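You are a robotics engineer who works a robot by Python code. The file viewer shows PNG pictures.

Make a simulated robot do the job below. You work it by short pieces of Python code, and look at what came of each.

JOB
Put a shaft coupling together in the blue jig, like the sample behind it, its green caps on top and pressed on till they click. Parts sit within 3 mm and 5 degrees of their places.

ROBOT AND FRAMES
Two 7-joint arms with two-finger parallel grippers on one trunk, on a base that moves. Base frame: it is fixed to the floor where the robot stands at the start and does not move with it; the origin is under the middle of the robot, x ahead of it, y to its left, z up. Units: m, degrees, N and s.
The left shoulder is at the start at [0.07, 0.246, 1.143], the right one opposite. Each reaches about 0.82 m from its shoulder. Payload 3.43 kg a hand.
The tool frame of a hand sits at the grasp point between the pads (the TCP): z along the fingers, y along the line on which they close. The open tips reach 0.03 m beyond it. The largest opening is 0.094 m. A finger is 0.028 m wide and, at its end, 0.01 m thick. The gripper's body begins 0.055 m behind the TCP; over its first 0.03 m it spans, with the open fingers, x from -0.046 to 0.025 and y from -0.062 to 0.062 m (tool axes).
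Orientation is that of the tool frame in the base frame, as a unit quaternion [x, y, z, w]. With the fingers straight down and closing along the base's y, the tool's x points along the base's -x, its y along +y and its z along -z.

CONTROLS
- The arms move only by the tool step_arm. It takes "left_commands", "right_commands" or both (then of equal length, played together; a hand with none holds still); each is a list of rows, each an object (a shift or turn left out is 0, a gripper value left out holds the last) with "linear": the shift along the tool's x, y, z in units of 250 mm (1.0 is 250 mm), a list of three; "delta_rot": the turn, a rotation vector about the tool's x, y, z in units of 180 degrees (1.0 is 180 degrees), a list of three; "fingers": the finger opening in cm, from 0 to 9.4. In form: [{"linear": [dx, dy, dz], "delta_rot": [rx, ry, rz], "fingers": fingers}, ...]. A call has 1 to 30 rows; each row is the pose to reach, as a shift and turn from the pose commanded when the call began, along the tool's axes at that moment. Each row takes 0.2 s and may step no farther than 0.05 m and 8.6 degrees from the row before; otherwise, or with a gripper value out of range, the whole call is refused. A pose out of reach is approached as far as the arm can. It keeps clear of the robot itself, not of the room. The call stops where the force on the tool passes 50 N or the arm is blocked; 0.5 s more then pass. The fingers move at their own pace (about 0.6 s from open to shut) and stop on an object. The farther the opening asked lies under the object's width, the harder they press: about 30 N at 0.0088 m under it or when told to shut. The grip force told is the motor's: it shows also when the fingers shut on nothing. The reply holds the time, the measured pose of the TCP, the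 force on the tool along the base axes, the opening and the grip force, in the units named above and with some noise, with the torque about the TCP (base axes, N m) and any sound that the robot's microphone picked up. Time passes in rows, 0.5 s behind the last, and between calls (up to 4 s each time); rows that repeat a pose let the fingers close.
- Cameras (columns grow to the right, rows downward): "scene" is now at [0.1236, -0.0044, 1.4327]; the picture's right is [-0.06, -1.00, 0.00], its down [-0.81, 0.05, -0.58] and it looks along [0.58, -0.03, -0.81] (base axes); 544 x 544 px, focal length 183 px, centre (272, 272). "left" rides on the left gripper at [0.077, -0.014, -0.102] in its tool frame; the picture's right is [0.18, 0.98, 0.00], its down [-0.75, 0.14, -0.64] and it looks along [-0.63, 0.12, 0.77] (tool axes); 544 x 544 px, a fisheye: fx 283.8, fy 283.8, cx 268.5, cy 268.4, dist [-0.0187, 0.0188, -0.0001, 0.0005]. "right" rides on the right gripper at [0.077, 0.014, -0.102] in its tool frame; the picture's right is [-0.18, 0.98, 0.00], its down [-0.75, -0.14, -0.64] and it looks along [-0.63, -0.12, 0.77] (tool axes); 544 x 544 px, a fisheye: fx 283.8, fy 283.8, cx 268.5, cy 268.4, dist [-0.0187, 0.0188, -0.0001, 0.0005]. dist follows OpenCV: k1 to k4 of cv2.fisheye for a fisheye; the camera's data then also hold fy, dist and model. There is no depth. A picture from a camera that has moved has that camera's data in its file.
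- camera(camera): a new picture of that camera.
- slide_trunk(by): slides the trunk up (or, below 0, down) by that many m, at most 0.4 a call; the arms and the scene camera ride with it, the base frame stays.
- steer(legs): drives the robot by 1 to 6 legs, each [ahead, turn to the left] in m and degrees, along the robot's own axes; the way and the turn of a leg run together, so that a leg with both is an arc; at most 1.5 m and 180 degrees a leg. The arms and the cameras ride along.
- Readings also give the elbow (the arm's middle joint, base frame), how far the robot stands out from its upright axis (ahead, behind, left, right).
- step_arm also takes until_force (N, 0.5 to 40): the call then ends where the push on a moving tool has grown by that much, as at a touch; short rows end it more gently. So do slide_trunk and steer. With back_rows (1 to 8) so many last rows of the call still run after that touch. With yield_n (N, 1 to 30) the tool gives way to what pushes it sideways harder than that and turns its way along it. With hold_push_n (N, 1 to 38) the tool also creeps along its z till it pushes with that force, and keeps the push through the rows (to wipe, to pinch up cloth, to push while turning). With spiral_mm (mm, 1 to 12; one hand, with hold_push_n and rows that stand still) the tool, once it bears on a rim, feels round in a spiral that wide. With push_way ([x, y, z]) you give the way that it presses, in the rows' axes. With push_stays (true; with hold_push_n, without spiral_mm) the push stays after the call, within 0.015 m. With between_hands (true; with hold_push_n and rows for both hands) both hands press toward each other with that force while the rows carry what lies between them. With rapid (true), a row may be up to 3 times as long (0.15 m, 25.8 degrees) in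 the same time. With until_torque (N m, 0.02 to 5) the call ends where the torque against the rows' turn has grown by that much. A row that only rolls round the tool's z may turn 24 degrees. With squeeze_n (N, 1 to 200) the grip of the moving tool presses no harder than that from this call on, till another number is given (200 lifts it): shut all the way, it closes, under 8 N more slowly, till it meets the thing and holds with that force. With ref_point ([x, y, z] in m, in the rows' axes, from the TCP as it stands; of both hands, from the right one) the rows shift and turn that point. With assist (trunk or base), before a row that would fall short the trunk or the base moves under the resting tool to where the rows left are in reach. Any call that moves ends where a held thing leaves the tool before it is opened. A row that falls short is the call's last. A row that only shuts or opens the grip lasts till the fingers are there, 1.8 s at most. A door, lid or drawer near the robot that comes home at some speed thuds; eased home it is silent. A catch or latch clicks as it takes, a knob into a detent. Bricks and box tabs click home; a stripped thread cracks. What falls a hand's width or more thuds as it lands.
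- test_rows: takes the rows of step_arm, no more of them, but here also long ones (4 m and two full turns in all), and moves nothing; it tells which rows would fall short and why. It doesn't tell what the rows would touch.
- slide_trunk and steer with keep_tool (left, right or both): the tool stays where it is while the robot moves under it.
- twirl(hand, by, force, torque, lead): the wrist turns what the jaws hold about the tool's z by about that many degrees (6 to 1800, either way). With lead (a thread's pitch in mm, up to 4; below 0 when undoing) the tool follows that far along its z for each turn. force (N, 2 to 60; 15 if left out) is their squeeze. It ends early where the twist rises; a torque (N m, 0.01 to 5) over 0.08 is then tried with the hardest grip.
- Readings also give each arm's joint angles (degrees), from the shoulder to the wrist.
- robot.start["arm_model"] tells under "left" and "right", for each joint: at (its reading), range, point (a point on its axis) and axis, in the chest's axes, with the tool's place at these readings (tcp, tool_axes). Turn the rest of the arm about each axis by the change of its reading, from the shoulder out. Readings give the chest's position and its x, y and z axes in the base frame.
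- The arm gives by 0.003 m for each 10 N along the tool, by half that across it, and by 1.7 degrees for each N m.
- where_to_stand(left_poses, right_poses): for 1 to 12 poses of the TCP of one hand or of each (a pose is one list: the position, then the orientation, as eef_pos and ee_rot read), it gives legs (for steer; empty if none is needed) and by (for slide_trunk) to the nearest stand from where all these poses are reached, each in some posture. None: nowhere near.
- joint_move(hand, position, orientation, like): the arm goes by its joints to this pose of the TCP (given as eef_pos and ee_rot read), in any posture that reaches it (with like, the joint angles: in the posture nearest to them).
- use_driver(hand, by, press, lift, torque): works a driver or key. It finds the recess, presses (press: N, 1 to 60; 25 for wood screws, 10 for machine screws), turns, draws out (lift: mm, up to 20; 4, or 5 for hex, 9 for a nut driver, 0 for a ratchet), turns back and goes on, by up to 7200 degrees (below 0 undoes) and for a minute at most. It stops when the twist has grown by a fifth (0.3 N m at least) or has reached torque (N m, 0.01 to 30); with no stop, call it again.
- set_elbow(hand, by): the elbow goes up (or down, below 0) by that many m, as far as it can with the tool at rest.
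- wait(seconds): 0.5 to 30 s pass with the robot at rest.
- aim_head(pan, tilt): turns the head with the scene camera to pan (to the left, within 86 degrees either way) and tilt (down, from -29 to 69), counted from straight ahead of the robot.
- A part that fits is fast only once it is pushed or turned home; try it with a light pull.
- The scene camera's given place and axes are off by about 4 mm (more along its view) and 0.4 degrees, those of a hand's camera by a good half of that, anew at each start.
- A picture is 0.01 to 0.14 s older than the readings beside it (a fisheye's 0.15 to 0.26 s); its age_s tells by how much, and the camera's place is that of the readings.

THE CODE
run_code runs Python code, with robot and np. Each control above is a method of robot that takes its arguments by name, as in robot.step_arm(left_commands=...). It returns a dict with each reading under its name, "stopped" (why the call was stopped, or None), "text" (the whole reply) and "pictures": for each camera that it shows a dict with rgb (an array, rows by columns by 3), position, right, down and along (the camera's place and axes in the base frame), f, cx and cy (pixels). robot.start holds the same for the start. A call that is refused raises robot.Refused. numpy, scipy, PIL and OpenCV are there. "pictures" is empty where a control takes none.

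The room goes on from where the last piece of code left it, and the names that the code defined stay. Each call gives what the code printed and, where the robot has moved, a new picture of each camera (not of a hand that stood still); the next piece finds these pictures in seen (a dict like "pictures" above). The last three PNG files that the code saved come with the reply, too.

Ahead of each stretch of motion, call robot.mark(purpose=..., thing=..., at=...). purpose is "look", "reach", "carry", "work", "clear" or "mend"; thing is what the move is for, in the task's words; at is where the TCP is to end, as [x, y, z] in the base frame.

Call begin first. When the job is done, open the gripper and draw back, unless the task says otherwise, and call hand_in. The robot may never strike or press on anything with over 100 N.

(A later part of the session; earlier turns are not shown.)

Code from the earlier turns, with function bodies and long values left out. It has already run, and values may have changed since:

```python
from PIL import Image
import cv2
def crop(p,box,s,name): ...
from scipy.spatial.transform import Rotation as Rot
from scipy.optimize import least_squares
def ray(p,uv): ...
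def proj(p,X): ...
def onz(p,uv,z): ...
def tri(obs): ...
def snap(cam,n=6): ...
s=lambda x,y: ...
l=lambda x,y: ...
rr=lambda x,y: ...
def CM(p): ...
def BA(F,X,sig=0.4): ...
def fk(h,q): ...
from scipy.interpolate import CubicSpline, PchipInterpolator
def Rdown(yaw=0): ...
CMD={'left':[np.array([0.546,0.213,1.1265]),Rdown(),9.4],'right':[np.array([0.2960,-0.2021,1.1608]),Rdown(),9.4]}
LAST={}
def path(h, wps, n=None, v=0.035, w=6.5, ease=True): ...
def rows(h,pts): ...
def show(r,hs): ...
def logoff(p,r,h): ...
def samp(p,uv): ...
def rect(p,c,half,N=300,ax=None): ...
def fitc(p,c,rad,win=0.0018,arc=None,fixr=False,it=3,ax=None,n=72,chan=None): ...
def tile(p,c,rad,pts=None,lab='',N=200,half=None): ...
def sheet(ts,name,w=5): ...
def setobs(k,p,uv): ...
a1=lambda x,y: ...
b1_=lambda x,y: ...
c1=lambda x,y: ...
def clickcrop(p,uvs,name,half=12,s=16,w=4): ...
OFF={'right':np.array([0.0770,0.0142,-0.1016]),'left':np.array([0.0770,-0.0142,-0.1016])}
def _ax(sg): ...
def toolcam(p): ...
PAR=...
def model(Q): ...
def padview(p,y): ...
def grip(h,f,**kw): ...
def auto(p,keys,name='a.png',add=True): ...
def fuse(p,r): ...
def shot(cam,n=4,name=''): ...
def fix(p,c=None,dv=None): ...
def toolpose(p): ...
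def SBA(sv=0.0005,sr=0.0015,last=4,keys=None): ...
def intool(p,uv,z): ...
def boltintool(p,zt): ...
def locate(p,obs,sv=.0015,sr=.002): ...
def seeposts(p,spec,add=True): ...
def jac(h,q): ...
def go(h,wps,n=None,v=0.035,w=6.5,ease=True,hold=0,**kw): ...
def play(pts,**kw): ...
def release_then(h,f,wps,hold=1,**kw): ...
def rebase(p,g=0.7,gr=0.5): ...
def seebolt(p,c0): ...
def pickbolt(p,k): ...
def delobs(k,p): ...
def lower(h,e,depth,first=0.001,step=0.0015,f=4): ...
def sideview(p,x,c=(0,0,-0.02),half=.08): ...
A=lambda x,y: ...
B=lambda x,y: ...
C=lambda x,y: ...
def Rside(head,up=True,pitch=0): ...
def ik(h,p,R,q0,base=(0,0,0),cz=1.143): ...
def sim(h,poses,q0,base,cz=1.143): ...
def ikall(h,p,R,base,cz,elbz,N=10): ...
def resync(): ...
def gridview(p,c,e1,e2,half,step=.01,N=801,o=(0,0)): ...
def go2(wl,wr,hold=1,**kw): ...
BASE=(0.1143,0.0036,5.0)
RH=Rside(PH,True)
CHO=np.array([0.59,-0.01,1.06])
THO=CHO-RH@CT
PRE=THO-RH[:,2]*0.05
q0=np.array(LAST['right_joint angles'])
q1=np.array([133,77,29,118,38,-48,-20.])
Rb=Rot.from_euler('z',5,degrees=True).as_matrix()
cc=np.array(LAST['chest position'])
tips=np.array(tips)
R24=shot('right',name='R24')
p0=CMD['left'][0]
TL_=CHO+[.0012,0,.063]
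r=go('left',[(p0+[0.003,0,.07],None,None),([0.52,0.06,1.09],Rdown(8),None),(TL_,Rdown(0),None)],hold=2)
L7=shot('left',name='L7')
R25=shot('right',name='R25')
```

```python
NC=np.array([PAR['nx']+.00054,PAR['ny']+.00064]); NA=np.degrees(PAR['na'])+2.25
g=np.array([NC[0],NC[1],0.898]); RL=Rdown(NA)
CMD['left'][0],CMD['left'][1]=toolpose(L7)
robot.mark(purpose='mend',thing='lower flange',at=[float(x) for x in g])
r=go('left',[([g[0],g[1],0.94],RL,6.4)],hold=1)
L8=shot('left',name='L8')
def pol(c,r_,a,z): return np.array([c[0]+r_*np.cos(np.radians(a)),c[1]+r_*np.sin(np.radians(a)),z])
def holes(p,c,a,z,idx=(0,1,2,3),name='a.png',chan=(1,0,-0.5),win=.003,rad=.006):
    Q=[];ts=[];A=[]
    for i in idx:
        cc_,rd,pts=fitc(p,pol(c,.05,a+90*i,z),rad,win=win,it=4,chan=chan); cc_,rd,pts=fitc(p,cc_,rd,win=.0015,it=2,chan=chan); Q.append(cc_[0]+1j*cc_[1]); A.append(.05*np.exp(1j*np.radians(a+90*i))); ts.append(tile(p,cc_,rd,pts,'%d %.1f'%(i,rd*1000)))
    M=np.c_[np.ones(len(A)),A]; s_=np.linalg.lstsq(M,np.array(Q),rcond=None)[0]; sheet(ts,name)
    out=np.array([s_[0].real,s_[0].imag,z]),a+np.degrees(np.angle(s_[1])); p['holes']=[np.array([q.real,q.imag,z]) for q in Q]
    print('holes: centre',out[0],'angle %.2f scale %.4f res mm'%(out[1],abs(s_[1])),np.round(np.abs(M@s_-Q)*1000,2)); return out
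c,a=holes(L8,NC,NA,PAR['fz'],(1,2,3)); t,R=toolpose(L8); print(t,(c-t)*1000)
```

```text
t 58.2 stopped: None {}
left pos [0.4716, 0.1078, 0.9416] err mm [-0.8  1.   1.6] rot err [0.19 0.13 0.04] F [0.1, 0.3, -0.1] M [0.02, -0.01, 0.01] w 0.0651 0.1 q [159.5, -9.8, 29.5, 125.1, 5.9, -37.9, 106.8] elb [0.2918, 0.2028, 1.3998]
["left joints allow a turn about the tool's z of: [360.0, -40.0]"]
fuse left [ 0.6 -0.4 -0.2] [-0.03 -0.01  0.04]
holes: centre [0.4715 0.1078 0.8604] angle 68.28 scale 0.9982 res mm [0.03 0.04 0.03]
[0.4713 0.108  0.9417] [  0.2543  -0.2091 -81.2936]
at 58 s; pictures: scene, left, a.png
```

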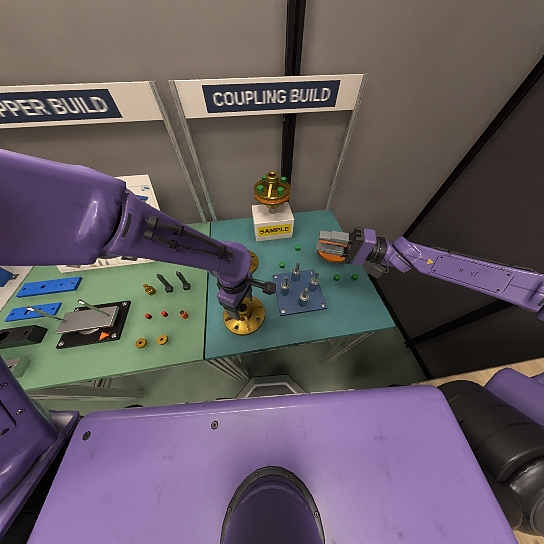

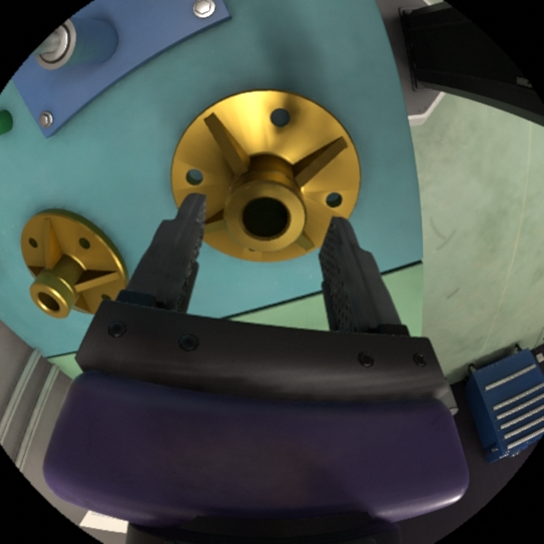

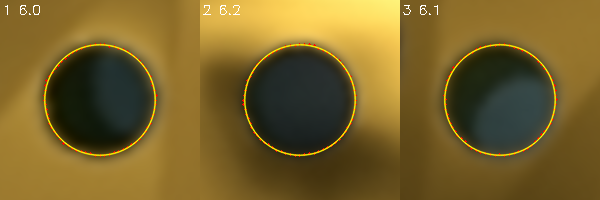

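```python
g=np.array([CMD['left'][0][0]+.0002,CMD['left'][0][1]-.0002,0.897])
pts=path('left',[(g,RL,6.2)],v=.02); pts+=[(g,RL,6.2),(g,RL,0.)]
r=play({'left':pts},squeeze_n=200); L9=shot('left',name='L9'); c,a=holes(L9,NC,NA,PAR['fz'],(1,2,3)); t,R=toolpose(L9); print(t,R.T@(c-t)*1000)
robot.mark(purpose='carry',thing='lower flange',at=[float(x) for x in CHO+[0,0,.043]])
r=go('left',[(g+[0,0,.012],None,None)],n=4,hold=3); print(r['text'])
L10=shot('left',name='L10'); t2,R=toolpose(L10); c,a=holes(L10,NC,NA,PAR['fz']+t2[2]-t[2],(1,2,3)); print(t2,R.T@(c-t2)*1000)
```

```text
t 60.5 stopped: None {}
left pos [0.4709, 0.1074, 0.898] err mm [-1.7  0.8  1. ] rot err [-0.22  0.13 -0.06] F [1.0, -0.5, 0.4] M [0.11, 0.44, 0.06] w 0.0471 30.2 q [152.6, -13.6, 27.7, 124.2, 4.2, -29.5, 104.1] elb [0.3215, 0.1871, 1.378]
["left joints allow a turn about the tool's z of: [350.0, -10.0]"]
fuse left [ 0.4  0.2 -1.9] [0.02 0.08 0.07]
holes: centre [0.4709 0.1083 0.8604] angle 68.28 scale 1.0058 res mm [0.07 0.1  0.07]
[0.4707 0.1073 0.8989] [-1.213   0.2346 38.5363]
t 63.2 stopped: None {}
left pos [0.4711, 0.1065, 0.9108] err mm [-1.5 -0.1  1.8] rot err [-0.13  0.19 -0.06] F [-0.5, 0.0, -17.0] M [-0.05, 0.0, 0.0] w 0.0465 28.8 q [154.9, -12.7, 28.5, 124.8, 5.1, -31.7, 104.6] elb [0.3125, 0.1904, 1.3853]
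["left joints allow a turn about the tool's z of: [350.0, -20.0]"]
time_s: 63.2
left_eef_pos: [0.4711, 0.1065, 0.9108]
left_ee_rot: [-0.559, 0.829, 0.0, -0.002]
left_wrist_force: [-0.5, 0.0, -17.0]
left_mean force: [-0.26, 0.17, -17.02]
left_moment: [-0.05, 0.0, 0.0]
left_gripper_width: 0.0465
left_gripper_force: 28.8
left_joint angles: [154.9, -12.7, 28.5, 124.8, 5.1, -31.7, 104.6]
left_elbow: [0.3125, 0.1904, 1.3853]
right_eef_pos: [0.6014, -0.1356, 1.0598]
right_ee_rot: [0.075, 0.704, 0.703, 0.074]
right_wrist_force: [-0.1, 0.4, -0.6]
right_mean force: [0.2, -0.04, -0.38]
right_moment: [0.01, -0.01, -0.01]
right_gripper_width: 0.0314
right_gripper_force: 0.1
right_joint angles: [134.4, 77.1, 27.7, 118.3, 36.9, -48.0, -19.5]
right_elbow: [0.3079, -0.5053, 1.1792]
left joints allow a turn about the tool's z of: [350.0, -20.0]
trunk travel left (down, up): [-0.722, 0.118]
robot x, y, heading: [0.1157, 0.0016, 5.3]
stands out: [0.498, 0.272, 0.311, 0.599]
chest position: [0.1162, 0.0056, 1.1431]
chest axes: [[0.9962, 0.0871, -0.0015], [-0.0871, 0.9962, -0.0001], [0.0015, 0.0002, 1.0]]
head pan, tilt: [-3.3, 54.3]
fuse left [-0.9  0.3 -0.2] [0.02 0.01 0.03]
holes: centre [0.4711 0.1048 0.8723] angle 67.82 scale 0.9747 res mm [0.1  0.14 0.1 ]
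[0.4716 0.1064 0.9109] [ 1.4741 -0.1765 38.5462]
at 63 s; pictures: scene, left, a.png
```

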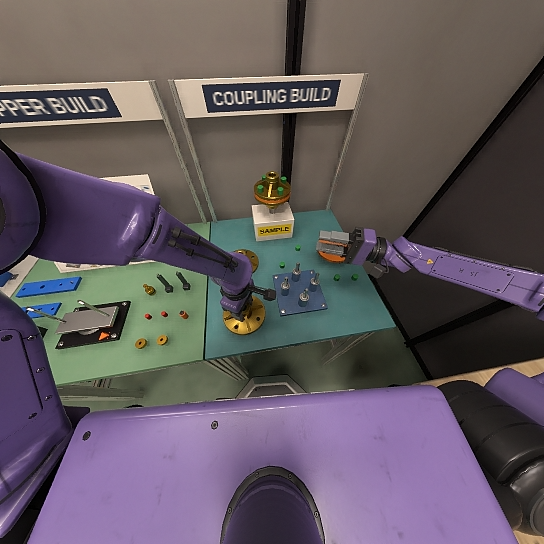

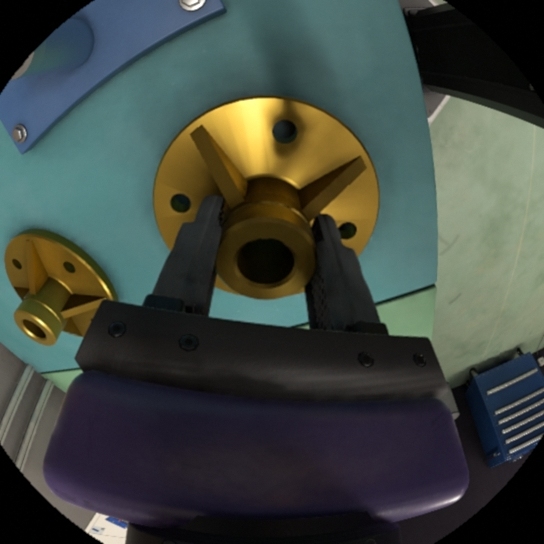

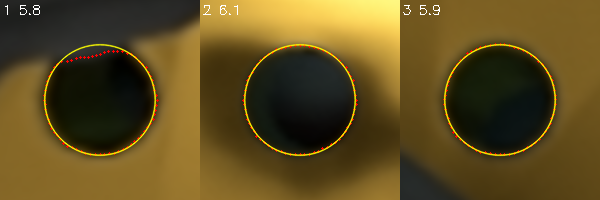

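```python
def flangefit(p,c0,R0_,idx,hub=True,rimarc=None,zh=0.0433,name='a.png',Rr=.0665,chan=(1,0,-0.5),rb=.013):
    # frame R0_: z = normal of the seen face, holes at 0,90,.. ; returns centre of that face and frame
    c=np.array(c0,float);R=R0_.copy(); q=fix(p)
    for it in range(4):
        win=[.004,.003,.002,.0015][it]; ax=(R[:,0],R[:,1]); rays=[]
        circ=[(np.array([.05*np.cos(i*np.pi/2),.05*np.sin(i*np.pi/2),0]),.006,None,chan) for i in idx]
        if hub: circ.append((np.array([0,0,zh]),rb,None,chan))
        if rimarc is not None: circ.append((np.zeros(3),Rr,rimarc,tuple(-np.array(chan))))
        for o,rd,arc,ch in circ:
            _,_,pts=fitc(p,c+R@o,rd,win=win,arc=arc,ax=ax,chan=ch,it=2,fixr=True,n=48); d=pts-q['position']; rays.append(d/np.linalg.norm(d,axis=1)[:,None])
        def res(v):
            Rv=R@Rot.from_rotvec(v[3:6]).as_matrix(); out=[v[6:]/np.array([.0003,.001,.0005])*.3]
            for (o,rd,arc,ch),d in zip(circ,rays):
                cc_=c+v[:3]+Rv@o; n_=Rv[:,2]; P_=q['position']+d*(((cc_-q['position'])@n_)/(d@n_))[:,None]
                out.append((np.linalg.norm(P_-cc_,axis=1)-rd-v[6 if rd<.01 else 7 if rd<.03 else 8])/.0002*.3)
            return np.concatenate(out)
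        o=least_squares(res,np.zeros(9),loss='cauchy',f_scale=.3,x_scale=1e-3); c=c+o.x[:3]; R=R@Rot.from_rotvec(o.x[3:6]).as_matrix()
    im=rect(p,c,.085,851,(R[:,0],R[:,1])).copy(); n_=R[:,2]
    for d in rays:
        P_=(q['position']+d*(((c-q['position'])@n_)/(d@n_))[:,None]-c)@R
        for x in P_: cv2.circle(im,(int(425.5-x[1]*5000),int(425.5-x[0]*5000)),1,(255,0,0),-1)
    for o_,rd,_,_ in circ:
        if o_[2]==0: cv2.circle(im,(int((425-o_[1]*5000)*16),int((425-o_[0]*5000)*16)),int(rd*5000*16),(0,255,255),1,cv2.LINE_AA,4)
    if name: sheet([im],name)
    print('fit c',np.round(c*1000,2),'normal',np.round(np.degrees(R[:,2]),2),'ang %.2f'%np.degrees(np.arctan2(R[1,0],R[0,0])),'dr',np.round(o.x[6:]*1000,2),'med res %.2f'%(np.median(np.abs(o.fun))/.3*.2))
    return c,R
RF=np.diag([1.,-1,-1])
r=robot.wait(seconds=1.0); LAST.clear(); LAST.update(r); show(r,['left']); L11=shot('left',name='L11')
for p,z in ((L9,.038),(L10,.042),(L11,.043)): flangefit(toolcam(p),[0,0,z],RF,(0,1,3),rimarc=(-95,95))
```

```text
t 64.2 stopped: None {}
left pos [0.4711, 0.1067, 0.9104] err mm [-1.5  0.1  1.4] rot err [-0.06  0.09 -0.06] F [0.2, -0.5, -17.4] M [-0.01, 0.01, -0.04] w 0.0468 28.0 q [154.9, -12.7, 28.4, 124.8, 5.0, -31.6, 104.6] elb [0.3102, 0.1937, 1.3855]
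fuse left [-0.9  0.2 -0.2] [ 0.11 -0.04  0.03]
fit c [-0.81  0.09 37.85] normal [  0.28  -0.14 -57.29] ang -0.35 dr [ 0.15 -0.09  0.07] med res 0.06
fit c [-0.61  0.09 42.35] normal [  0.63  -0.14 -57.29] ang 0.10 dr [ 0.1  -0.17  0.03] med res 0.07
fit c [-0.61 -0.05 46.33] normal [  0.48  -0.21 -57.29] ang 0.45 dr [ 0.14 -0.13  0.09] med res 0.08
at 64 s; pictures: scene, a.png
```

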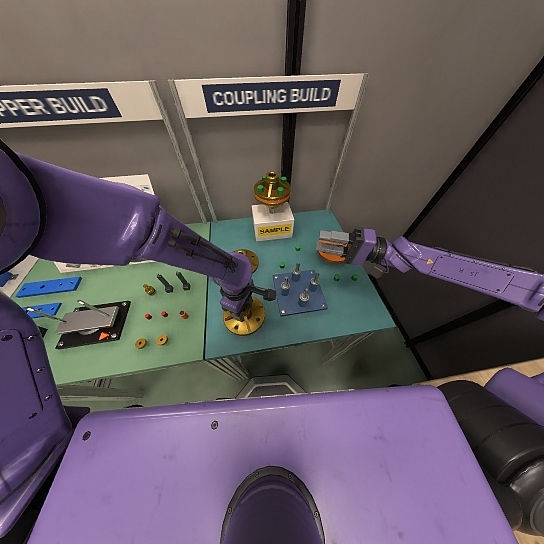

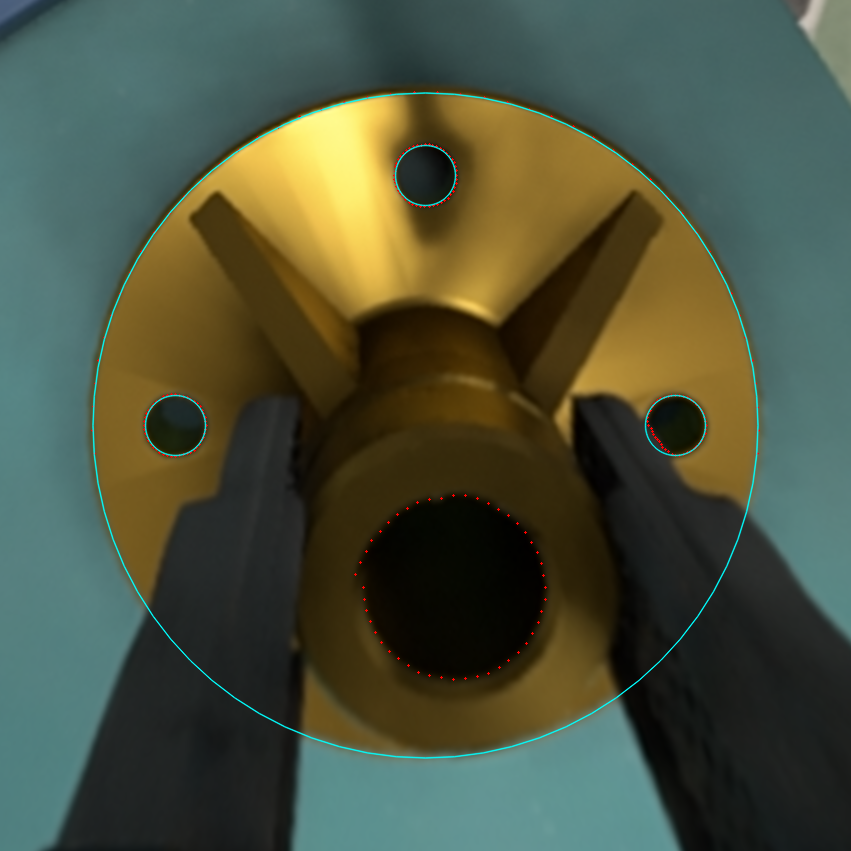

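```python
def ikz(h,p,R,q0,ez,base=BASE,cz=1.143):
    Rb=Rot.from_euler('z',base[2],degrees=True).as_matrix(); c=np.array([base[0],base[1],cz]); pl=Rb.T@(np.array(p)-c); Rl=Rb.T@R
    def res(q):
        t,Rm,pt=fk(h,q); return np.r_[(t-pl)*1000,np.degrees(Rot.from_matrix(Rm@Rl.T).as_rotvec())*3,(pt[3][2]+cz-ez)*100,(q-q0)*.005]
    o=least_squares(res,q0); return o.x,np.linalg.norm(o.fun[:6]),(Rb@fk(h,o.x)[2].T).T+c
def Rsw(yaw,al): return Rdown(yaw)@Rot.from_euler('x',al,degrees=True).as_matrix()
print(Rsw(68,90)[:,2])
q=np.array(LAST['left_joint angles']); p=np.array([.471,.107,.895])
q=np.array([150,10,45,125,10,-45,100.])
for ez in np.linspace(1.36,1.12,7):
    q,e,pt=ikz('left',p,Rsw(68,0),q,ez); print(np.round(q),round(e,1),np.round(pt[3],2))
W0=p+[0,0,.19]
for al in range(0,181,15):
    R=Rsw(68,al); W=W0+[0,0,np.interp(al,[0,30,90,180],[0,.05,.03,-.06])]
    q,e,pt=ikz('left',W+R[:,2]*.19,R,q,1.1); print(al,np.round(q),round(e,1),np.round(pt[3],2))
def test(h,wps):
    r=robot.test_rows(**{h+'_commands':rows(h,[(np.array(p,float),R,CMD[h][2]) for p,R in wps])}); print(r['text']); return r
wp=[(W0+[0,0,np.interp(al,[0,30,90,180],[0,.05,.03,-.06])]+Rsw(68,al)[:,2]*.19,Rsw(68,al)) for al in list(range(15,180,15))+[179]]
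r=test('left',wp)
```

```text
[ 0.9272 -0.3746 -0.    ]
[143.   1.  33. 124. -32. -36. 136.] 0.0 [0.36 0.26 1.36]
[133.  15.  41. 124. -51. -50. 156.] 0.0 [0.38 0.33 1.32]
[124.  23.  49. 124. -58. -62. 164.] 0.0 [0.39 0.37 1.28]
[115.  29.  57. 124. -62. -73. 170.] 0.0 [0.4  0.4  1.24]
[106.  34.  65. 124. -64. -83. 174.] 0.0 [0.4  0.41 1.2 ]
[ 96.  37.  74. 124. -66. -92. 178.] 0.0 [0.4  0.43 1.16]
[  85.   38.   84.  124.  -66. -102.  181.] 0.0 [0.39 0.43 1.12]
0 [  80.   38.   89.  124.  -66. -107.  183.] 0.0 [0.39 0.43 1.1 ]
15 [  79.   38.   94.  125.  -79. -102.  181.] 0.0 [0.39 0.43 1.1 ]
30 [ 79.  38.  99. 125. -92. -97. 179.] 0.0 [0.39 0.43 1.1 ]
45 [  79.   38.   98.  125. -111.  -87.  178.] 0.0 [0.39 0.43 1.1 ]
60 [  79.   38.   97.  125. -129.  -78.  181.] 0.0 [0.39 0.43 1.1 ]
75 [  79.   38.   96.  125. -148.  -72.  187.] 0.0 [0.39 0.43 1.1 ]
90 [  79.   38.   95.  125. -167.  -69.  195.] 0.0 [0.39 0.43 1.1 ]
105 [  80.   39.   92.  125. -187.  -70.  207.] 0.0 [0.39 0.43 1.1 ]
120 [  80.   38.   89.  124. -204.  -76.  220.] 0.0 [0.39 0.43 1.1 ]
135 [  80.   38.   86.  123. -218.  -85.  231.] 0.0 [0.39 0.43 1.1 ]
150 [  81.   38.   83.  123. -228.  -97.  240.] 0.0 [0.39 0.43 1.1 ]
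165 [  81.   37.   80.  122. -235. -111.  248.] 0.0 [0.39 0.43 1.1 ]
180 [  82.   37.   77.  121. -240. -127.  256.] 0.0 [0.39 0.43 1.1 ]
left hand would fall short: row 10 (row 10: the arm would meet the robot's body; short by 0.04 m and 15.0 degrees; another posture of the arm reaches the last pose; with assist the robot looks for a place from which the rows are in reach)
at 64 s; pictures: scene
```

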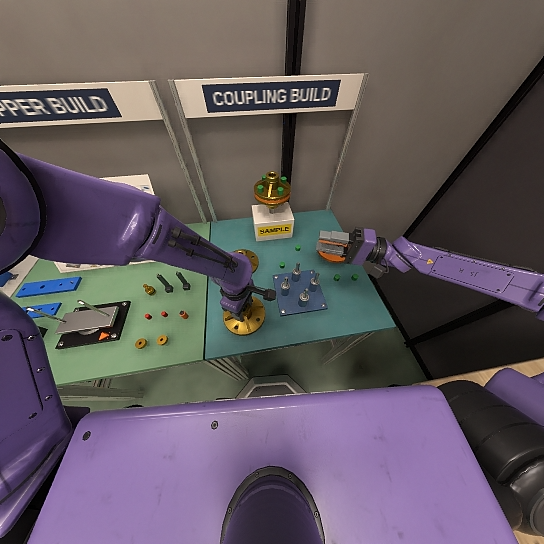

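```python
ALS=[0,30,60,90,120,150]; CS=np.array([[.471,.107,.856],[.475,.107,.915],[.49,.10,.97],[.52,.08,1.04],[.55,.05,1.14],[.575,.02,1.21]])
for yaw in (-12,):
  for ez in (1.32,1.25,1.18):
    q=np.array([130,20,45,125,-50,-55,80.]); print(yaw,ez)
    for al in range(0,151,15):
        R=Rsw(yaw,al); c=PchipInterpolator(ALS,CS)(al); q,e,pt=ikz('left',c-R[:,2]*.038,R,q,ez)
        if al%30==0: print('  ',al,np.round(q),round(e,1),np.round(pt[3],2))
RR=Rside(78,True,-30); print(RR[:,2])
for ez in (1.1,1.14,1.18,1.22): ikall('right',CS[-1]-RR[:,2]*.056,RR,BASE,1.1435,ez)
print('stand')
for ez in (1.0,1.05,1.1,1.14): ikall('right',np.array([.5,-.275,.898])-Rside(95)[:,2]*.056,Rside(95),BASE,1.1435,ez)
def RV(head,tilt=20):
    a=np.array([np.cos(np.radians(head)),np.sin(np.radians(head)),0]); s_,c_=np.sin(np.radians(tilt)),np.cos(np.radians(tilt))
    z=-a*s_-np.array([0,0,c_]); x=a*c_-np.array([0,0,s_]); return np.stack([x,np.cross(z,x),z],1)
for c in ([.5,-.275,.9],[.562,-.0745,.97]):
    print('V',c); a=np.array([-.182,.983,0])
    for ez in (1.1,1.2): ikall('right',c-a*.067,RV(280.5),BASE,1.1435,ez)
    for ez in (1.2,1.28): print('    L',[np.round(x,2) for x in ikz('left',c+a*.067,RV(100.5),np.array([120,0,45,80,-20,-60,0.]),ez)[:2]])
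wp=[([.471,.107,.91],Rsw(y,0)) for y in (48,28,8,-12)]+[(PchipInterpolator(ALS,CS)(al)-Rsw(-12,al)[:,2]*.038,Rsw(-12,al)) for al in range(0,151,10)]
r=test('left',wp)
```

```text
-12 1.32
   0 [133.  15.  41. 124. -51. -50.  76.] 0.0 [0.38 0.33 1.32]
   30 [141.  34.  30. 126. -14. -40.  23.] 0.0 [0.33 0.42 1.32]
   60 [141.  32.  16. 118.  44. -61. -23.] 0.0 [0.33 0.42 1.32]
   90 [ 134.   11.    5.  107.  102. -111.  -25.] 0.0 [0.38 0.33 1.32]
   120 [ 130.   -4.    5.  101.  178. -173.   26.] 0.2 [0.4  0.26 1.31]
   150 [ 119.    3.   29.   94.  196. -180.   37.] 0.9 [0.43 0.28 1.26]
-12 1.25
   0 [117.  28.  55. 124. -61. -70.  88.] 0.0 [0.4  0.39 1.25]
   30 [126.  48.  46. 126. -37. -52.  46.] 0.0 [0.33 0.47 1.25]
   60 [130.  51.  33. 118.  13. -56.  -1.] 0.0 [0.31 0.48 1.25]
   90 [124.  41.  29. 107.  62. -82. -21.] 0.0 [0.35 0.45 1.25]
   120 [ 119.   28.   31.  101.  104. -111.  -16.] 0.0 [0.39 0.4  1.25]
   150 [ 116.    7.   33.   93.  168. -156.   13.] 0.0 [0.43 0.3  1.25]
-12 1.18
   0 [101.  35.  70. 124. -65. -87.  96.] 0.0 [0.4  0.42 1.18]
   30 [105.  56.  69. 126. -48. -66.  60.] 0.0 [0.32 0.5  1.18]
   60 [109.  62.  59. 118.  -8. -59.  18.] 0.0 [0.29 0.51 1.18]
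   90 [107.  54.  53. 107.  38. -72.  -9.] 0.0 [0.33 0.49 1.18]
   120 [103.  42.  54. 101.  78. -91. -17.] 0.0 [0.38 0.45 1.18]
   150 [ 101.   23.   55.   93.  121. -120.  -14.] 0.0 [0.43 0.37 1.18]
[0.1801 0.8471 0.5   ]
    [  70.   67.  101.  127. -132.   39.  105.] e0.0 [ 0.36 -0.48  1.1 ]    [ 70.  67. 101. 127.  68. -39. -55.] e0.0 [ 0.36 -0.48  1.1 ]
    [  91.   67.   79.  127. -125.   47.   97.] e0.0 [ 0.37 -0.48  1.14]    [ 91.  67.  79. 127.  80. -47. -59.] e0.0 [ 0.37 -0.48  1.14]
    [ 110.   64.   59.  127. -120.   55.   91.] e0.0 [ 0.37 -0.47  1.18]    [110.  64.  59. 127.  89. -55. -60.] e0.0 [ 0.37 -0.47  1.18]
    [ 124.   58.   43.  127. -116.   64.   86.] e0.0 [ 0.38 -0.46  1.22]    [124.  58.  43. 127.  99. -64. -59.] e0.0 [ 0.38 -0.46  1.22]
stand
    [159. 120.   8.  88. 110. 118. 125.] e0.0 [ 0.2  -0.49  1.  ]    [ 159.  120.    8.   88.   10. -118.   24.] e0.0 [ 0.2  -0.49  1.  ]
    [157. 108.  -2.  88. 126. 111. 118.] e0.0 [ 0.22 -0.51  1.05]    [ -23.   72.  178.   88.   18. -111.   11.] e0.0 [ 0.22 -0.51  1.05]
    [ -2.  85. 145.  88. 141. 108. 109.] e0.0 [ 0.25 -0.52  1.1 ]    [  -2.   85.  145.   88.   30. -108.   -2.] e0.0 [ 0.25 -0.52  1.1 ]
    [115.  82.  18.  88. 153. 109.  98.] e0.0 [ 0.29 -0.51  1.14]    [ 115.   82.   18.   88.   43. -109.  -12.] e0.0 [ 0.29 -0.51  1.14]
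V [0.5, -0.275, 0.9]
    [129. 103.  44. 120.  68.  99.  73.] e0.0 [ 0.21 -0.52  1.1 ]    [129. 103.  44. 120. -51. -99. -46.] e0.0 [ 0.21 -0.52  1.1 ]
    [ 21. 104. 140. 120.  93.  76.  77.] e0.0 [ 0.23 -0.52  1.2 ]    [ 21. 104. 140. 120. -44. -76. -61.] e0.0 [ 0.23 -0.52  1.2 ]
    L [array([104.61, -17.54,  68.13,  81.39, -59.81, -55.15,  24.42]), np.float64(0.0)]
    L [array([130.22, -31.75,  50.06,  81.4 , -13.54, -33.81,  -7.09]), np.float64(0.0)]
V [0.562, -0.0745, 0.97]
    [ 70.  62. 113. 116.  66. 102. 105.] e0.0 [ 0.38 -0.46  1.1 ]    [  70.   62.  113.  116.  -51. -102.  -12.] e0.0 [ 0.38 -0.46  1.1 ]
    [115.  61.  63. 116.  91.  79. 109.] e0.0 [ 0.38 -0.46  1.2 ]    [115.  61.  63. 116. -44. -79. -26.] e0.0 [ 0.38 -0.46  1.2 ]
    L [array([103.13,  23.49,  77.82, 105.74, -58.8 , -70.95,  14.66]), np.float64(0.0)]
    L [array([121.71,  16.59,  59.42, 105.74, -45.01, -52.42,   1.34]), np.float64(0.0)]
every row is in reach
at 64 s; pictures: scene
```

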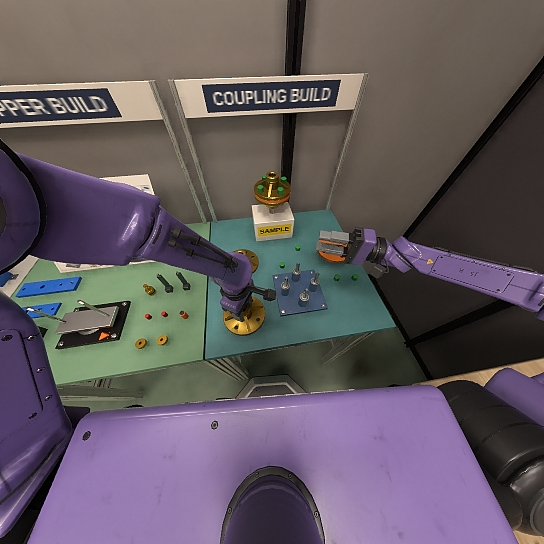

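```python
p0=CMD['left'][0].copy()
robot.mark(purpose='mend',thing='lower flange',at=[float(p0[0]),float(p0[1]),0.894])
pts=[(p0+[0,0,dz],Rdown(y),0.) for y,dz in [(62,.002),(48,.004),(28,.005),(8,.006),(-6,.006),(-12,.005),(-12,.002),(-12,0.)]]
pts+=[(p0,Rdown(-12),5.6)]+[(p0-[0,0,dz],Rdown(-12),5.6) for dz in (.005,.012,.0155)]
r=play({'left':pts})
r=robot.set_elbow(hand='left',by=-0.15); LAST.clear(); LAST.update(r); show(r,['left'])
L12=shot('left',name='L12'); c,R=flangefit(toolcam(L12),[0,0,.035],RF,(0,1,3),rimarc=(-95,95))
wp=[(PchipInterpolator(ALS,CS)(al)-Rsw(-12,al)[:,2]*.038,Rsw(-12,al)) for al in range(10,151,10)]
r=test('left',wp)
```

```text
Traceback (most recent call last):
  File "code47", line 6, in <module>
    r=play({'left':pts})
  File "code22", line 3, in play
    r=robot.step_arm(**{h+'_commands':rows(h,p) for h,p in pts.items()},**kw)
Refused: row 2 steps farther than a row can; nothing moved
at 64 s; pictures: scene
```

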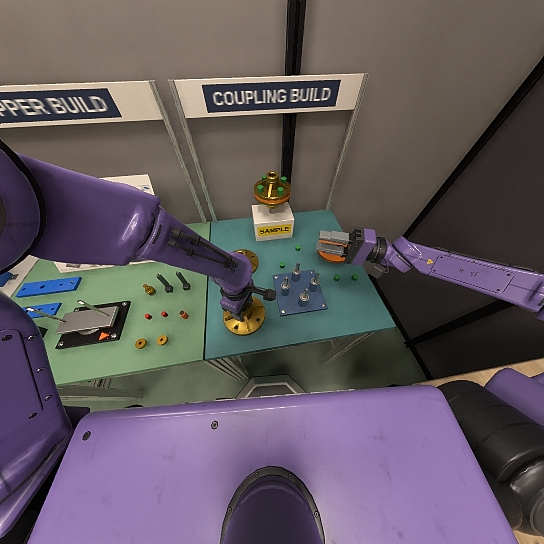

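```python
pts=[(p0+[0,0,dz],Rdown(y),0.) for y,dz in [(62,.003),(48,.003),(28,.003),(8,.003),(-6,.003),(-12,.002),(-12,0.)]]
pts+=[(p0,Rdown(-12),5.6)]+[(p0-[0,0,dz],Rdown(-12),5.6) for dz in (.004,.011,.0155)]
r=play({'left':pts})
r=robot.set_elbow(hand='left',by=-0.15); LAST.clear(); LAST.update(r); show(r,['left'])
L12=shot('left',name='L12'); c,R=flangefit(toolcam(L12),[0,0,.035],RF,(0,1,3),rimarc=(-95,95))
wp=[(PchipInterpolator(ALS,CS)(al)-Rsw(-12,al)[:,2]*.038,Rsw(-12,al)) for al in range(10,151,10)]
r=test('left',wp)
```

```text
t 67.0 stopped: None {}
left pos [0.4713, 0.106, 0.9101] err mm [-1.3 -0.6 16.6] rot err [ 0.25 -0.95 -0.06] F [-0.7, 4.0, 40.4] M [0.31, -0.12, 0.1] w 0.0575 5.7 q [146.1, 1.1, 34.1, 124.6, -29.4, -37.4, 55.4] elb [0.345, 0.2634, 1.3665]
["left joints allow a turn about the tool's z of: [270.0, -90.0]"]
t 68.6 stopped: None {}
left pos [0.4706, 0.1044, 0.911] err mm [-2.  -2.2 17.5] rot err [ 1.   -1.49 -0.06] F [-1.3, 0.5, 38.1] M [0.67, -0.39, 0.11] w 0.0584 8.2 q [112.2, 31.0, 62.3, 124.8, -61.5, -79.7, 93.9] elb [0.3988, 0.4018, 1.2312]
fuse left [0.6 0.9 0.9] [-0.1   0.05  0.08]
fit c [-3.79  1.14 44.97] normal [  5.62  -0.37 -57.02] ang -0.95 dr [-0.13 -0.23  2.42] med res 0.46
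every row is in reach
at 69 s; pictures: scene, right, left, a.png
```

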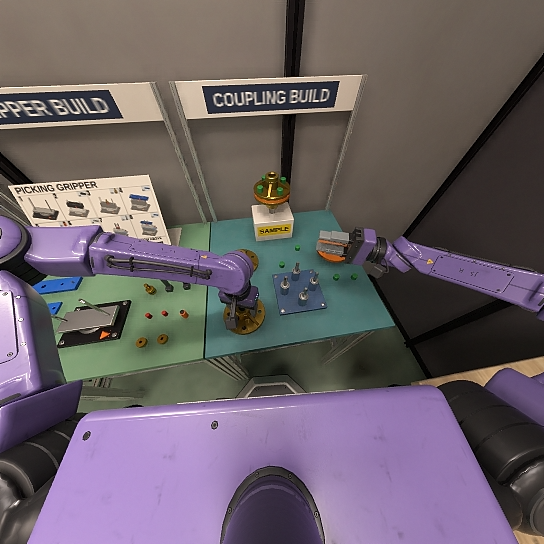

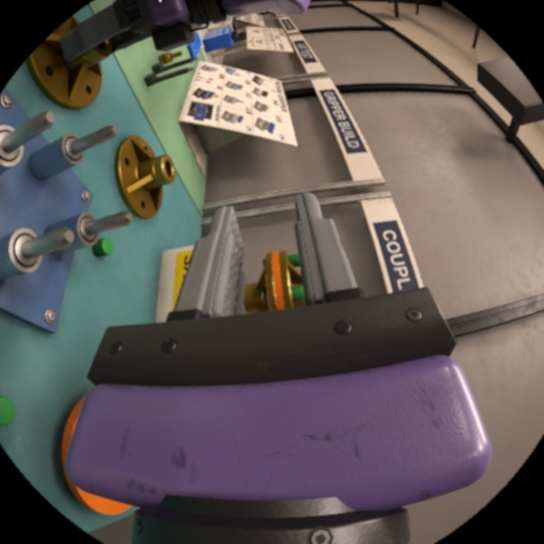

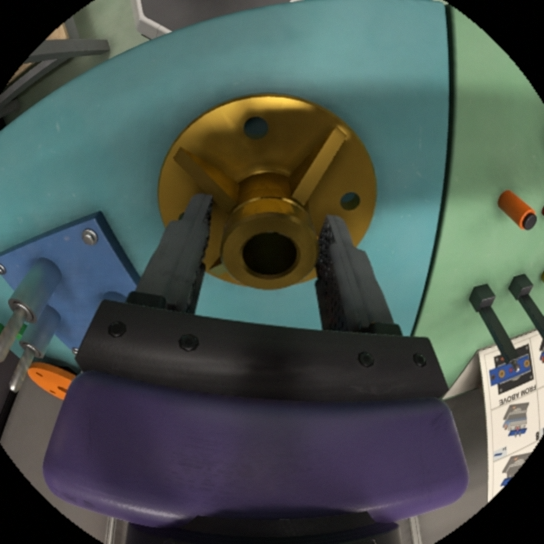

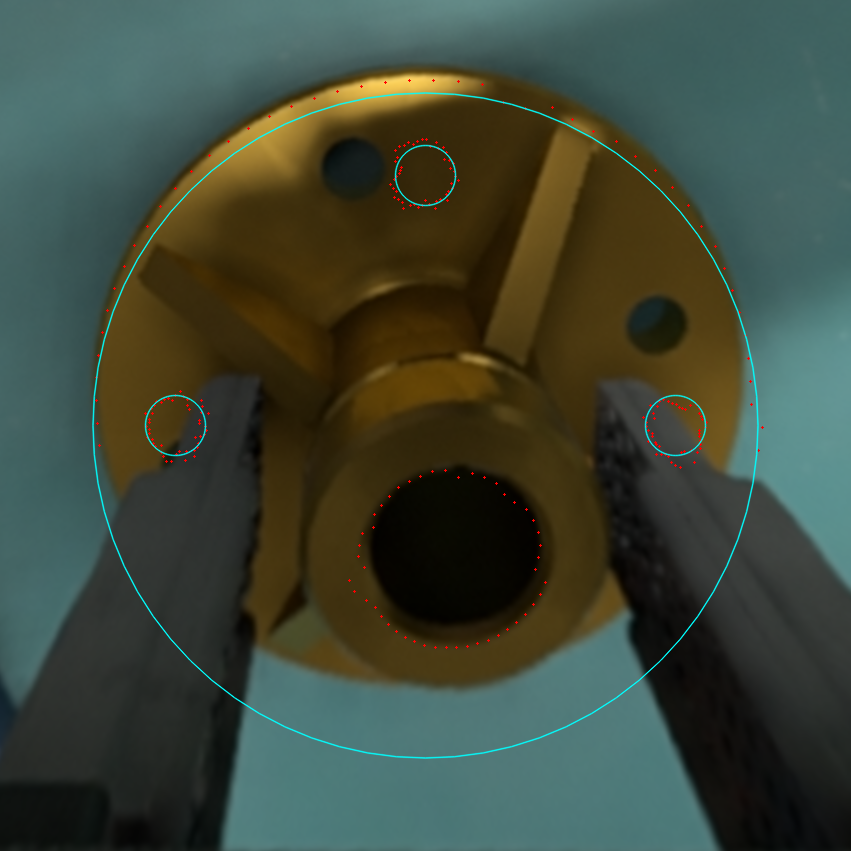

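```python
Rz=lambda a: Rot.from_euler('z',a,degrees=True).as_matrix()
c,R=flangefit(L12,[.471,.1065,PAR['fz']],Rz(185),(0,3),rimarc=(-95,95)); ya=np.degrees(np.arctan2(R[1,0],R[0,0]))%360-180; print(ya)
g=np.array([c[0]+.001,c[1],0.914])
pts=[(np.array([CMD['left'][0][0],CMD['left'][0][1],z]),Rdown(-12),6.2) for z in (.905,.915)]+[(g+[0,0,.001],Rdown(-12+(ya+12)*u),6.2) for u in (.3,.7,1,1)]
r=play({'left':pts})
L12=shot('left',name='L12'); c,R=flangefit(toolcam(L12),[0,0,.055],RF,(0,1,3),rimarc=(-95,95))
```

```text
fit c [472.16 106.   860.55] normal [-0.06 -0.02 57.3 ] ang -174.12 dr [ 0.21 -0.13  0.18] med res 0.07
5.879031106503504
t 70.7 stopped: None {}
left pos [0.472, 0.1061, 0.9167] err mm [-1.2  0.1  1.7] rot err [ 0.12 -0.11  0.19] F [0.5, -0.8, -1.0] M [0.02, 0.01, 0.03] w 0.0622 0.1 q [115.4, 31.0, 60.6, 124.9, -58.2, -77.2, 108.9] elb [0.3928, 0.4021, 1.242]
["left joints allow a turn about the tool's z of: [300.0, -140.0]"]
fuse left [ 1.6 -0.2 -0.7] [ 0.06 -0.01  0.08]
fit c [-0.86  0.23 56.71] normal [  0.29   0.03 -57.3 ] ang 0.11 dr [ 0.18 -0.08  0.22] med res 0.08
at 71 s; pictures: scene, right, left, a.png
```

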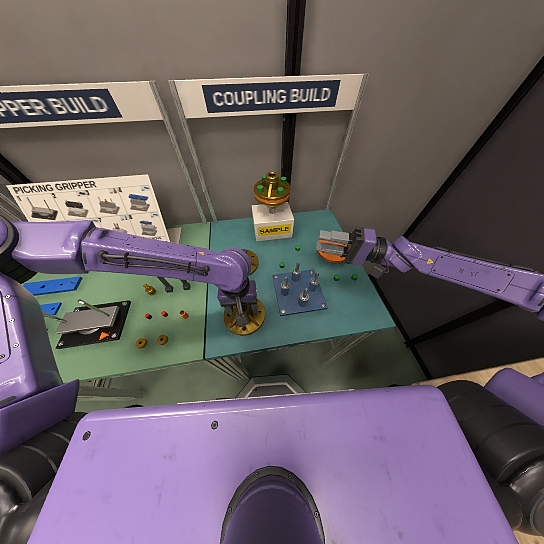

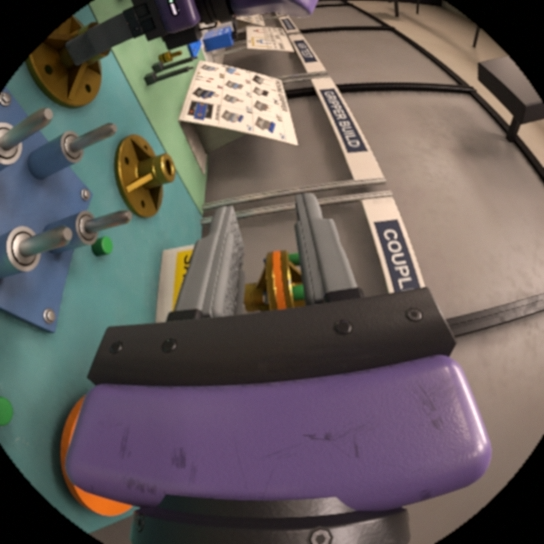

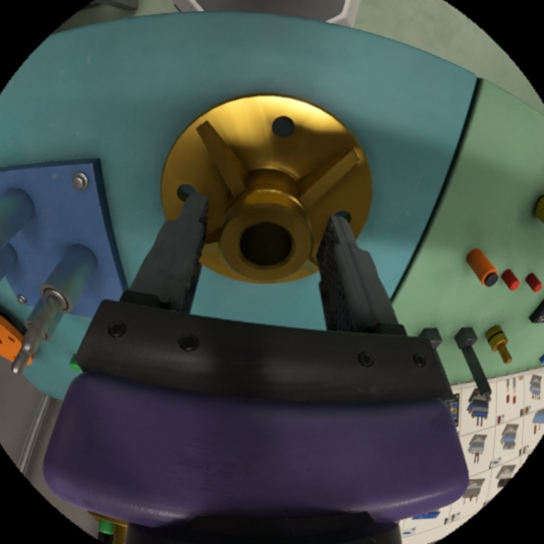

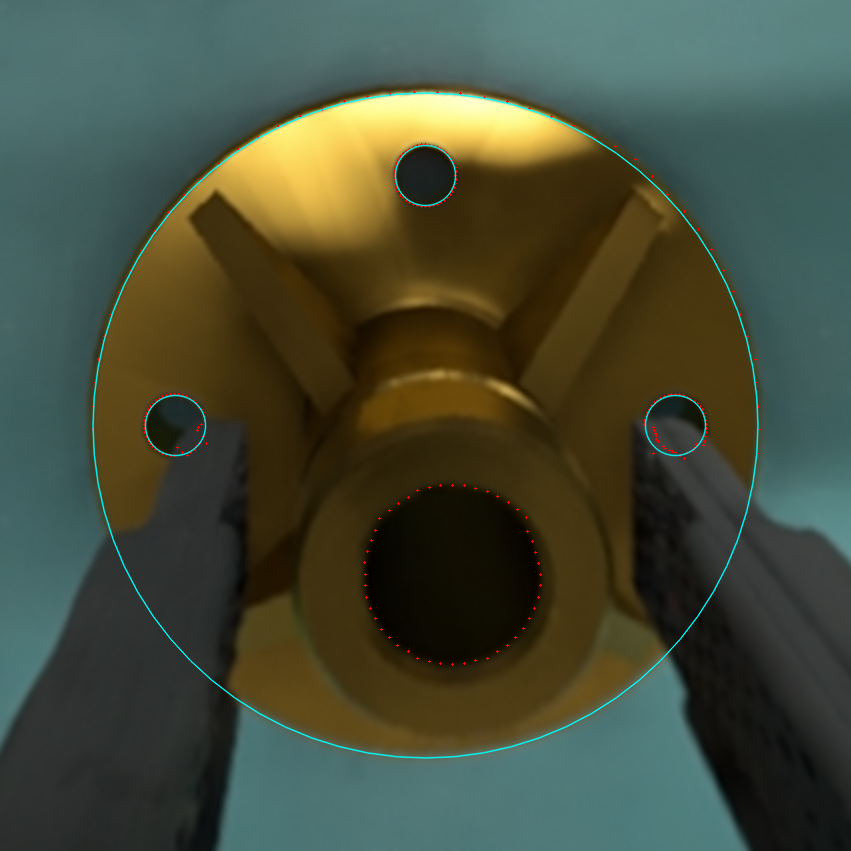

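```python
g=CMD['left'][0]+[.0006,.0002,-.0235]; RL=CMD['left'][1]
pts=path('left',[(g,RL,5.8)],n=3); pts+=[(g,RL,5.8),(g,RL,0.)]
r=play({'left':pts}); assert abs(r['left_wrist_force'][2])<10
L13=shot('left',name='L13'); c,R=flangefit(toolcam(L13),[0,0,.033],RF,(0,1,3),rimarc=(-95,95)); zp=c[2]
rebase(L13,.8); c0=CMD['left'][0]+CMD['left'][1][:,2]*zp; print(c0)
def swing(al):
    yaw=np.interp(al,[0,15,60],[ya,ya,-12]); R=Rsw(yaw,al); a=np.radians(al); gap=np.interp(al,[0,8,25,65],[0,.001,.006,.018])
    c=c0+np.array([0,0,gap+.0675*np.sin(a)+.01*(np.cos(a)-1)])+Rz(ya)@np.array([np.interp(al,[0,25,65],[0,0,.012]),.0675*(1-np.cos(min(a,.5)))+.01*np.sin(min(a,.5)),0])
    return (c-R[:,2]*zp,R,0.)
robot.mark(purpose='carry',thing='lower flange',at=[0.58,0.035,1.2])
r=play({'left':[swing(a) for a in (2,6,12,19,26.5,34,41.5,49,56,61,64,65,65)]})
L14=shot('left',name='L14'); c,R=flangefit(toolcam(L14),[0,0,zp+.003],RF,(0,1,3),rimarc=(-95,95))
```

```text
t 72.8 stopped: None {}
left pos [0.4717, 0.1055, 0.8921] err mm [-2.1 -0.7  0.6] rot err [ 0.12 -0.11  0.19] F [-0.5, 0.7, -0.1] M [0.01, 0.03, -0.01] w 0.0471 30.1 q [113.0, 29.7, 58.3, 124.0, -62.8, -74.3, 109.0] elb [0.4035, 0.3984, 1.2296]
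["left joints allow a turn about the tool's z of: [300.0, -130.0]"]
fuse left [ 0.7 -1.1 -0. ] [ 0.08 -0.02  0.11]
fit c [ 0.27  0.14 31.78] normal [ -0.21  -0.05 -57.3 ] ang 0.13 dr [ 0.17 -0.2   0.09] med res 0.05
[0.4718 0.1061 0.8602]
t 75.7 stopped: None {}
left pos [0.4901, 0.15, 0.9461] err mm [ 1.7  1.5 -0.9] rot err [ 0.28 -0.23  0.14] F [-0.1, 0.3, -17.6] M [0.44, -0.1, 0.02] w 0.0471 29.8 q [84.1, 67.6, 77.3, 116.0, -13.8, -63.1, 16.2] elb [0.2797, 0.5246, 1.1191]
["left joints allow a turn about the tool's z of: [210.0, -210.0]"]
fuse left [ 0.1 -1.2 -0.7] [ 0.05 -0.07  0.03]
fit c [-0.37  0.16 33.27] normal [  0.58  -0.31 -57.29] ang -1.12 dr [0.22 0.09 1.22] med res 0.13
at 76 s; pictures: scene, left, a.png
```

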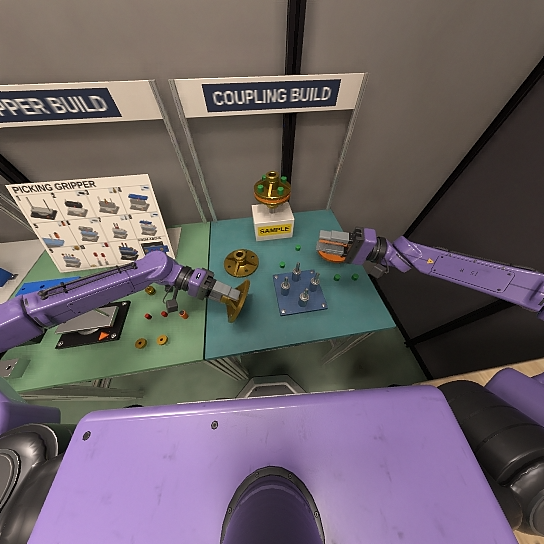

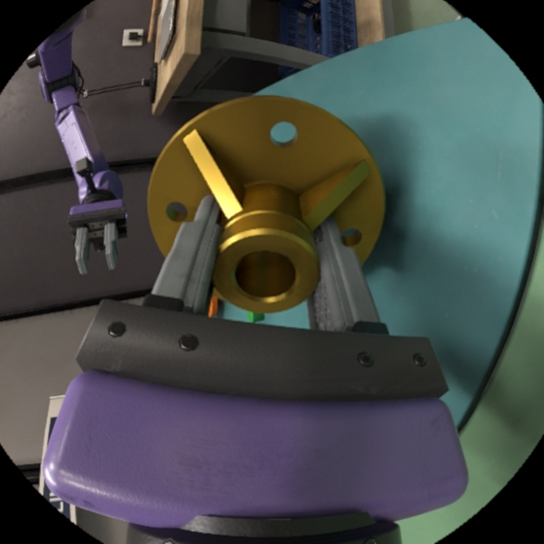

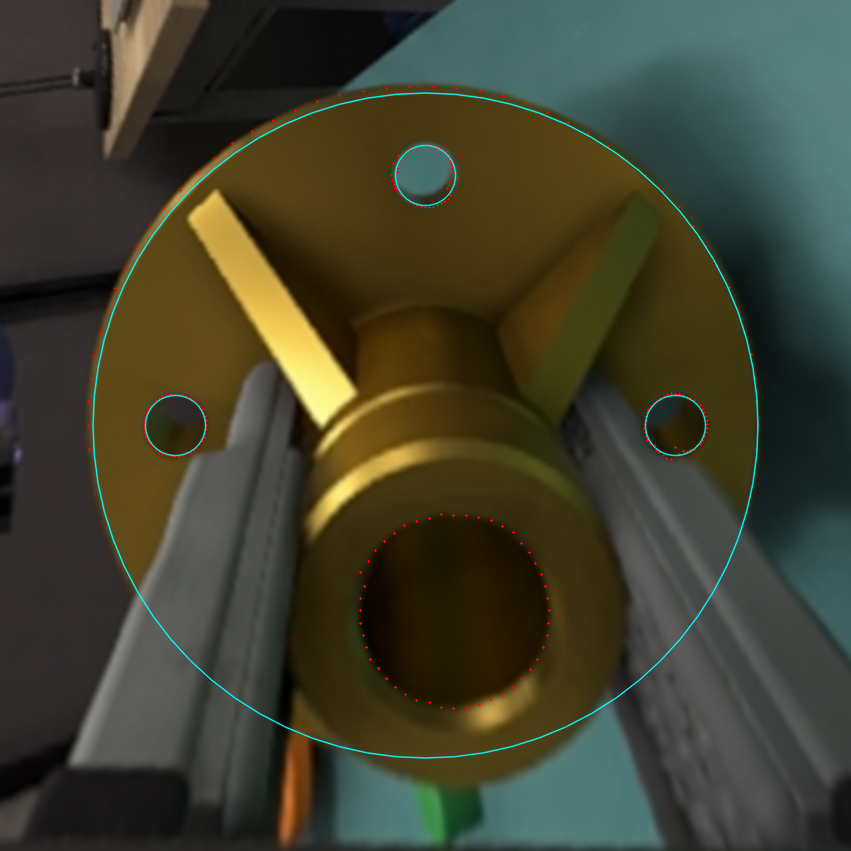

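```python
Rr=lambda a: Rot.from_euler('z',a,degrees=True).as_matrix()
def LP(c,al,roll=0):
    R=Rsw(-12,al)@Rr(roll); return (np.array(c)-R[:,2]*.031,R,None)
wl=[LP([.51,.095,1.01],90),LP([.545,.06,1.12],120),LP([.568,.03,1.19],143,8),LP([.575,.02,1.21],152,35),LP([.575,.02,1.21],152,90)]
RR=Rside(78,True,-28); Cm=np.array([.575,.02,1.21])+wl[-1][1][:,2]*.005; wr=[(Cm-RR[:,2]*.116,RR,3.2)]
pl=path('left',wl,w=6.9); pr=path('right',wr,n=12); pr+=[pr[-1]]*(len(pl)-12); print(len(pl))
t_=robot.test_rows(left_commands=rows('left',pl),right_commands=rows('right',pr)); print(t_['text'])
assert 'every row' in t_['text']
r=play({'left':pl+[pl[-1]],'right':pr+[pr[-1]]})
L15=shot('left',name='L15'); R26=shot('right',name='R26'); c,R=flangefit(toolcam(L15),[0,0,.032],RF,(0,1,3),rimarc=(-95,95),Rr=.0677)
```

```text
31
Traceback (most recent call last):
  File "code51", line 8, in <module>
    t_=robot.test_rows(left_commands=rows('left',pl),right_commands=rows('right',pr)); print(t_['text'])
Refused: the rows must be a list of 1 to 30 entries
at 76 s; pictures: none, as the robot has not moved
```

```python
pl=path('left',wl,n=28); pr=path('right',wr,n=12); pr+=[pr[-1]]*(len(pl)-12)
t_=robot.test_rows(left_commands=rows('left',pl),right_commands=rows('right',pr)); print(t_['text'])
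assert 'every row' in t_['text']
r=play({'left':pl+[pl[-1]],'right':pr+[pr[-1]]})
L15=shot('left',name='L15'); R26=shot('right',name='R26'); c,R=flangefit(toolcam(L15),[0,0,.032],RF,(0,1,3),rimarc=(-95,95),Rr=.0677)
```

```text
every row is in reach
t 82.4 stopped: None {}
left pos [0.58, 0.0343, 1.1833] err mm [2.  0.1 0.7] rot err [-0.    0.25  0.27] F [0.4, -0.1, -16.8] M [0.21, -0.06, -0.01] w 0.0471 29.7 q [46.9, 22.9, 122.2, 94.2, 46.7, -72.6, -99.8] elb [0.3672, 0.3635, 0.9657]
right pos [0.5519, -0.0808, 1.1595] err mm [-1.3  1.7 -0.5] rot err [-0.27 -0.04 -0.15] F [0.3, -0.1, -0.5] M [0.01, -0.02, 0.02] w 0.0314 0.0 q [121.0, 75.3, 43.9, 130.7, 76.7, -56.9, -49.2] elb [0.3211, -0.4993, 1.171]
["left joints allow a turn about the tool's z of: [90.0, -280.0]", "right joints allow a turn about the tool's z of: [220.0, -120.0]"]
fuse left [ 1.3 -1.7 -0. ] [-0.15  0.02  0.14]
fuse right [-1.4  1.   0.2] [ 0.02 -0.09 -0.08]
fit c [ 4.08  0.46 27.79] normal [ -2.74  -0.99 -57.22] ang -2.34 dr [-0.48  0.77 -1.18] med res 0.32
at 82 s; pictures: scene, right, left, a.png
```

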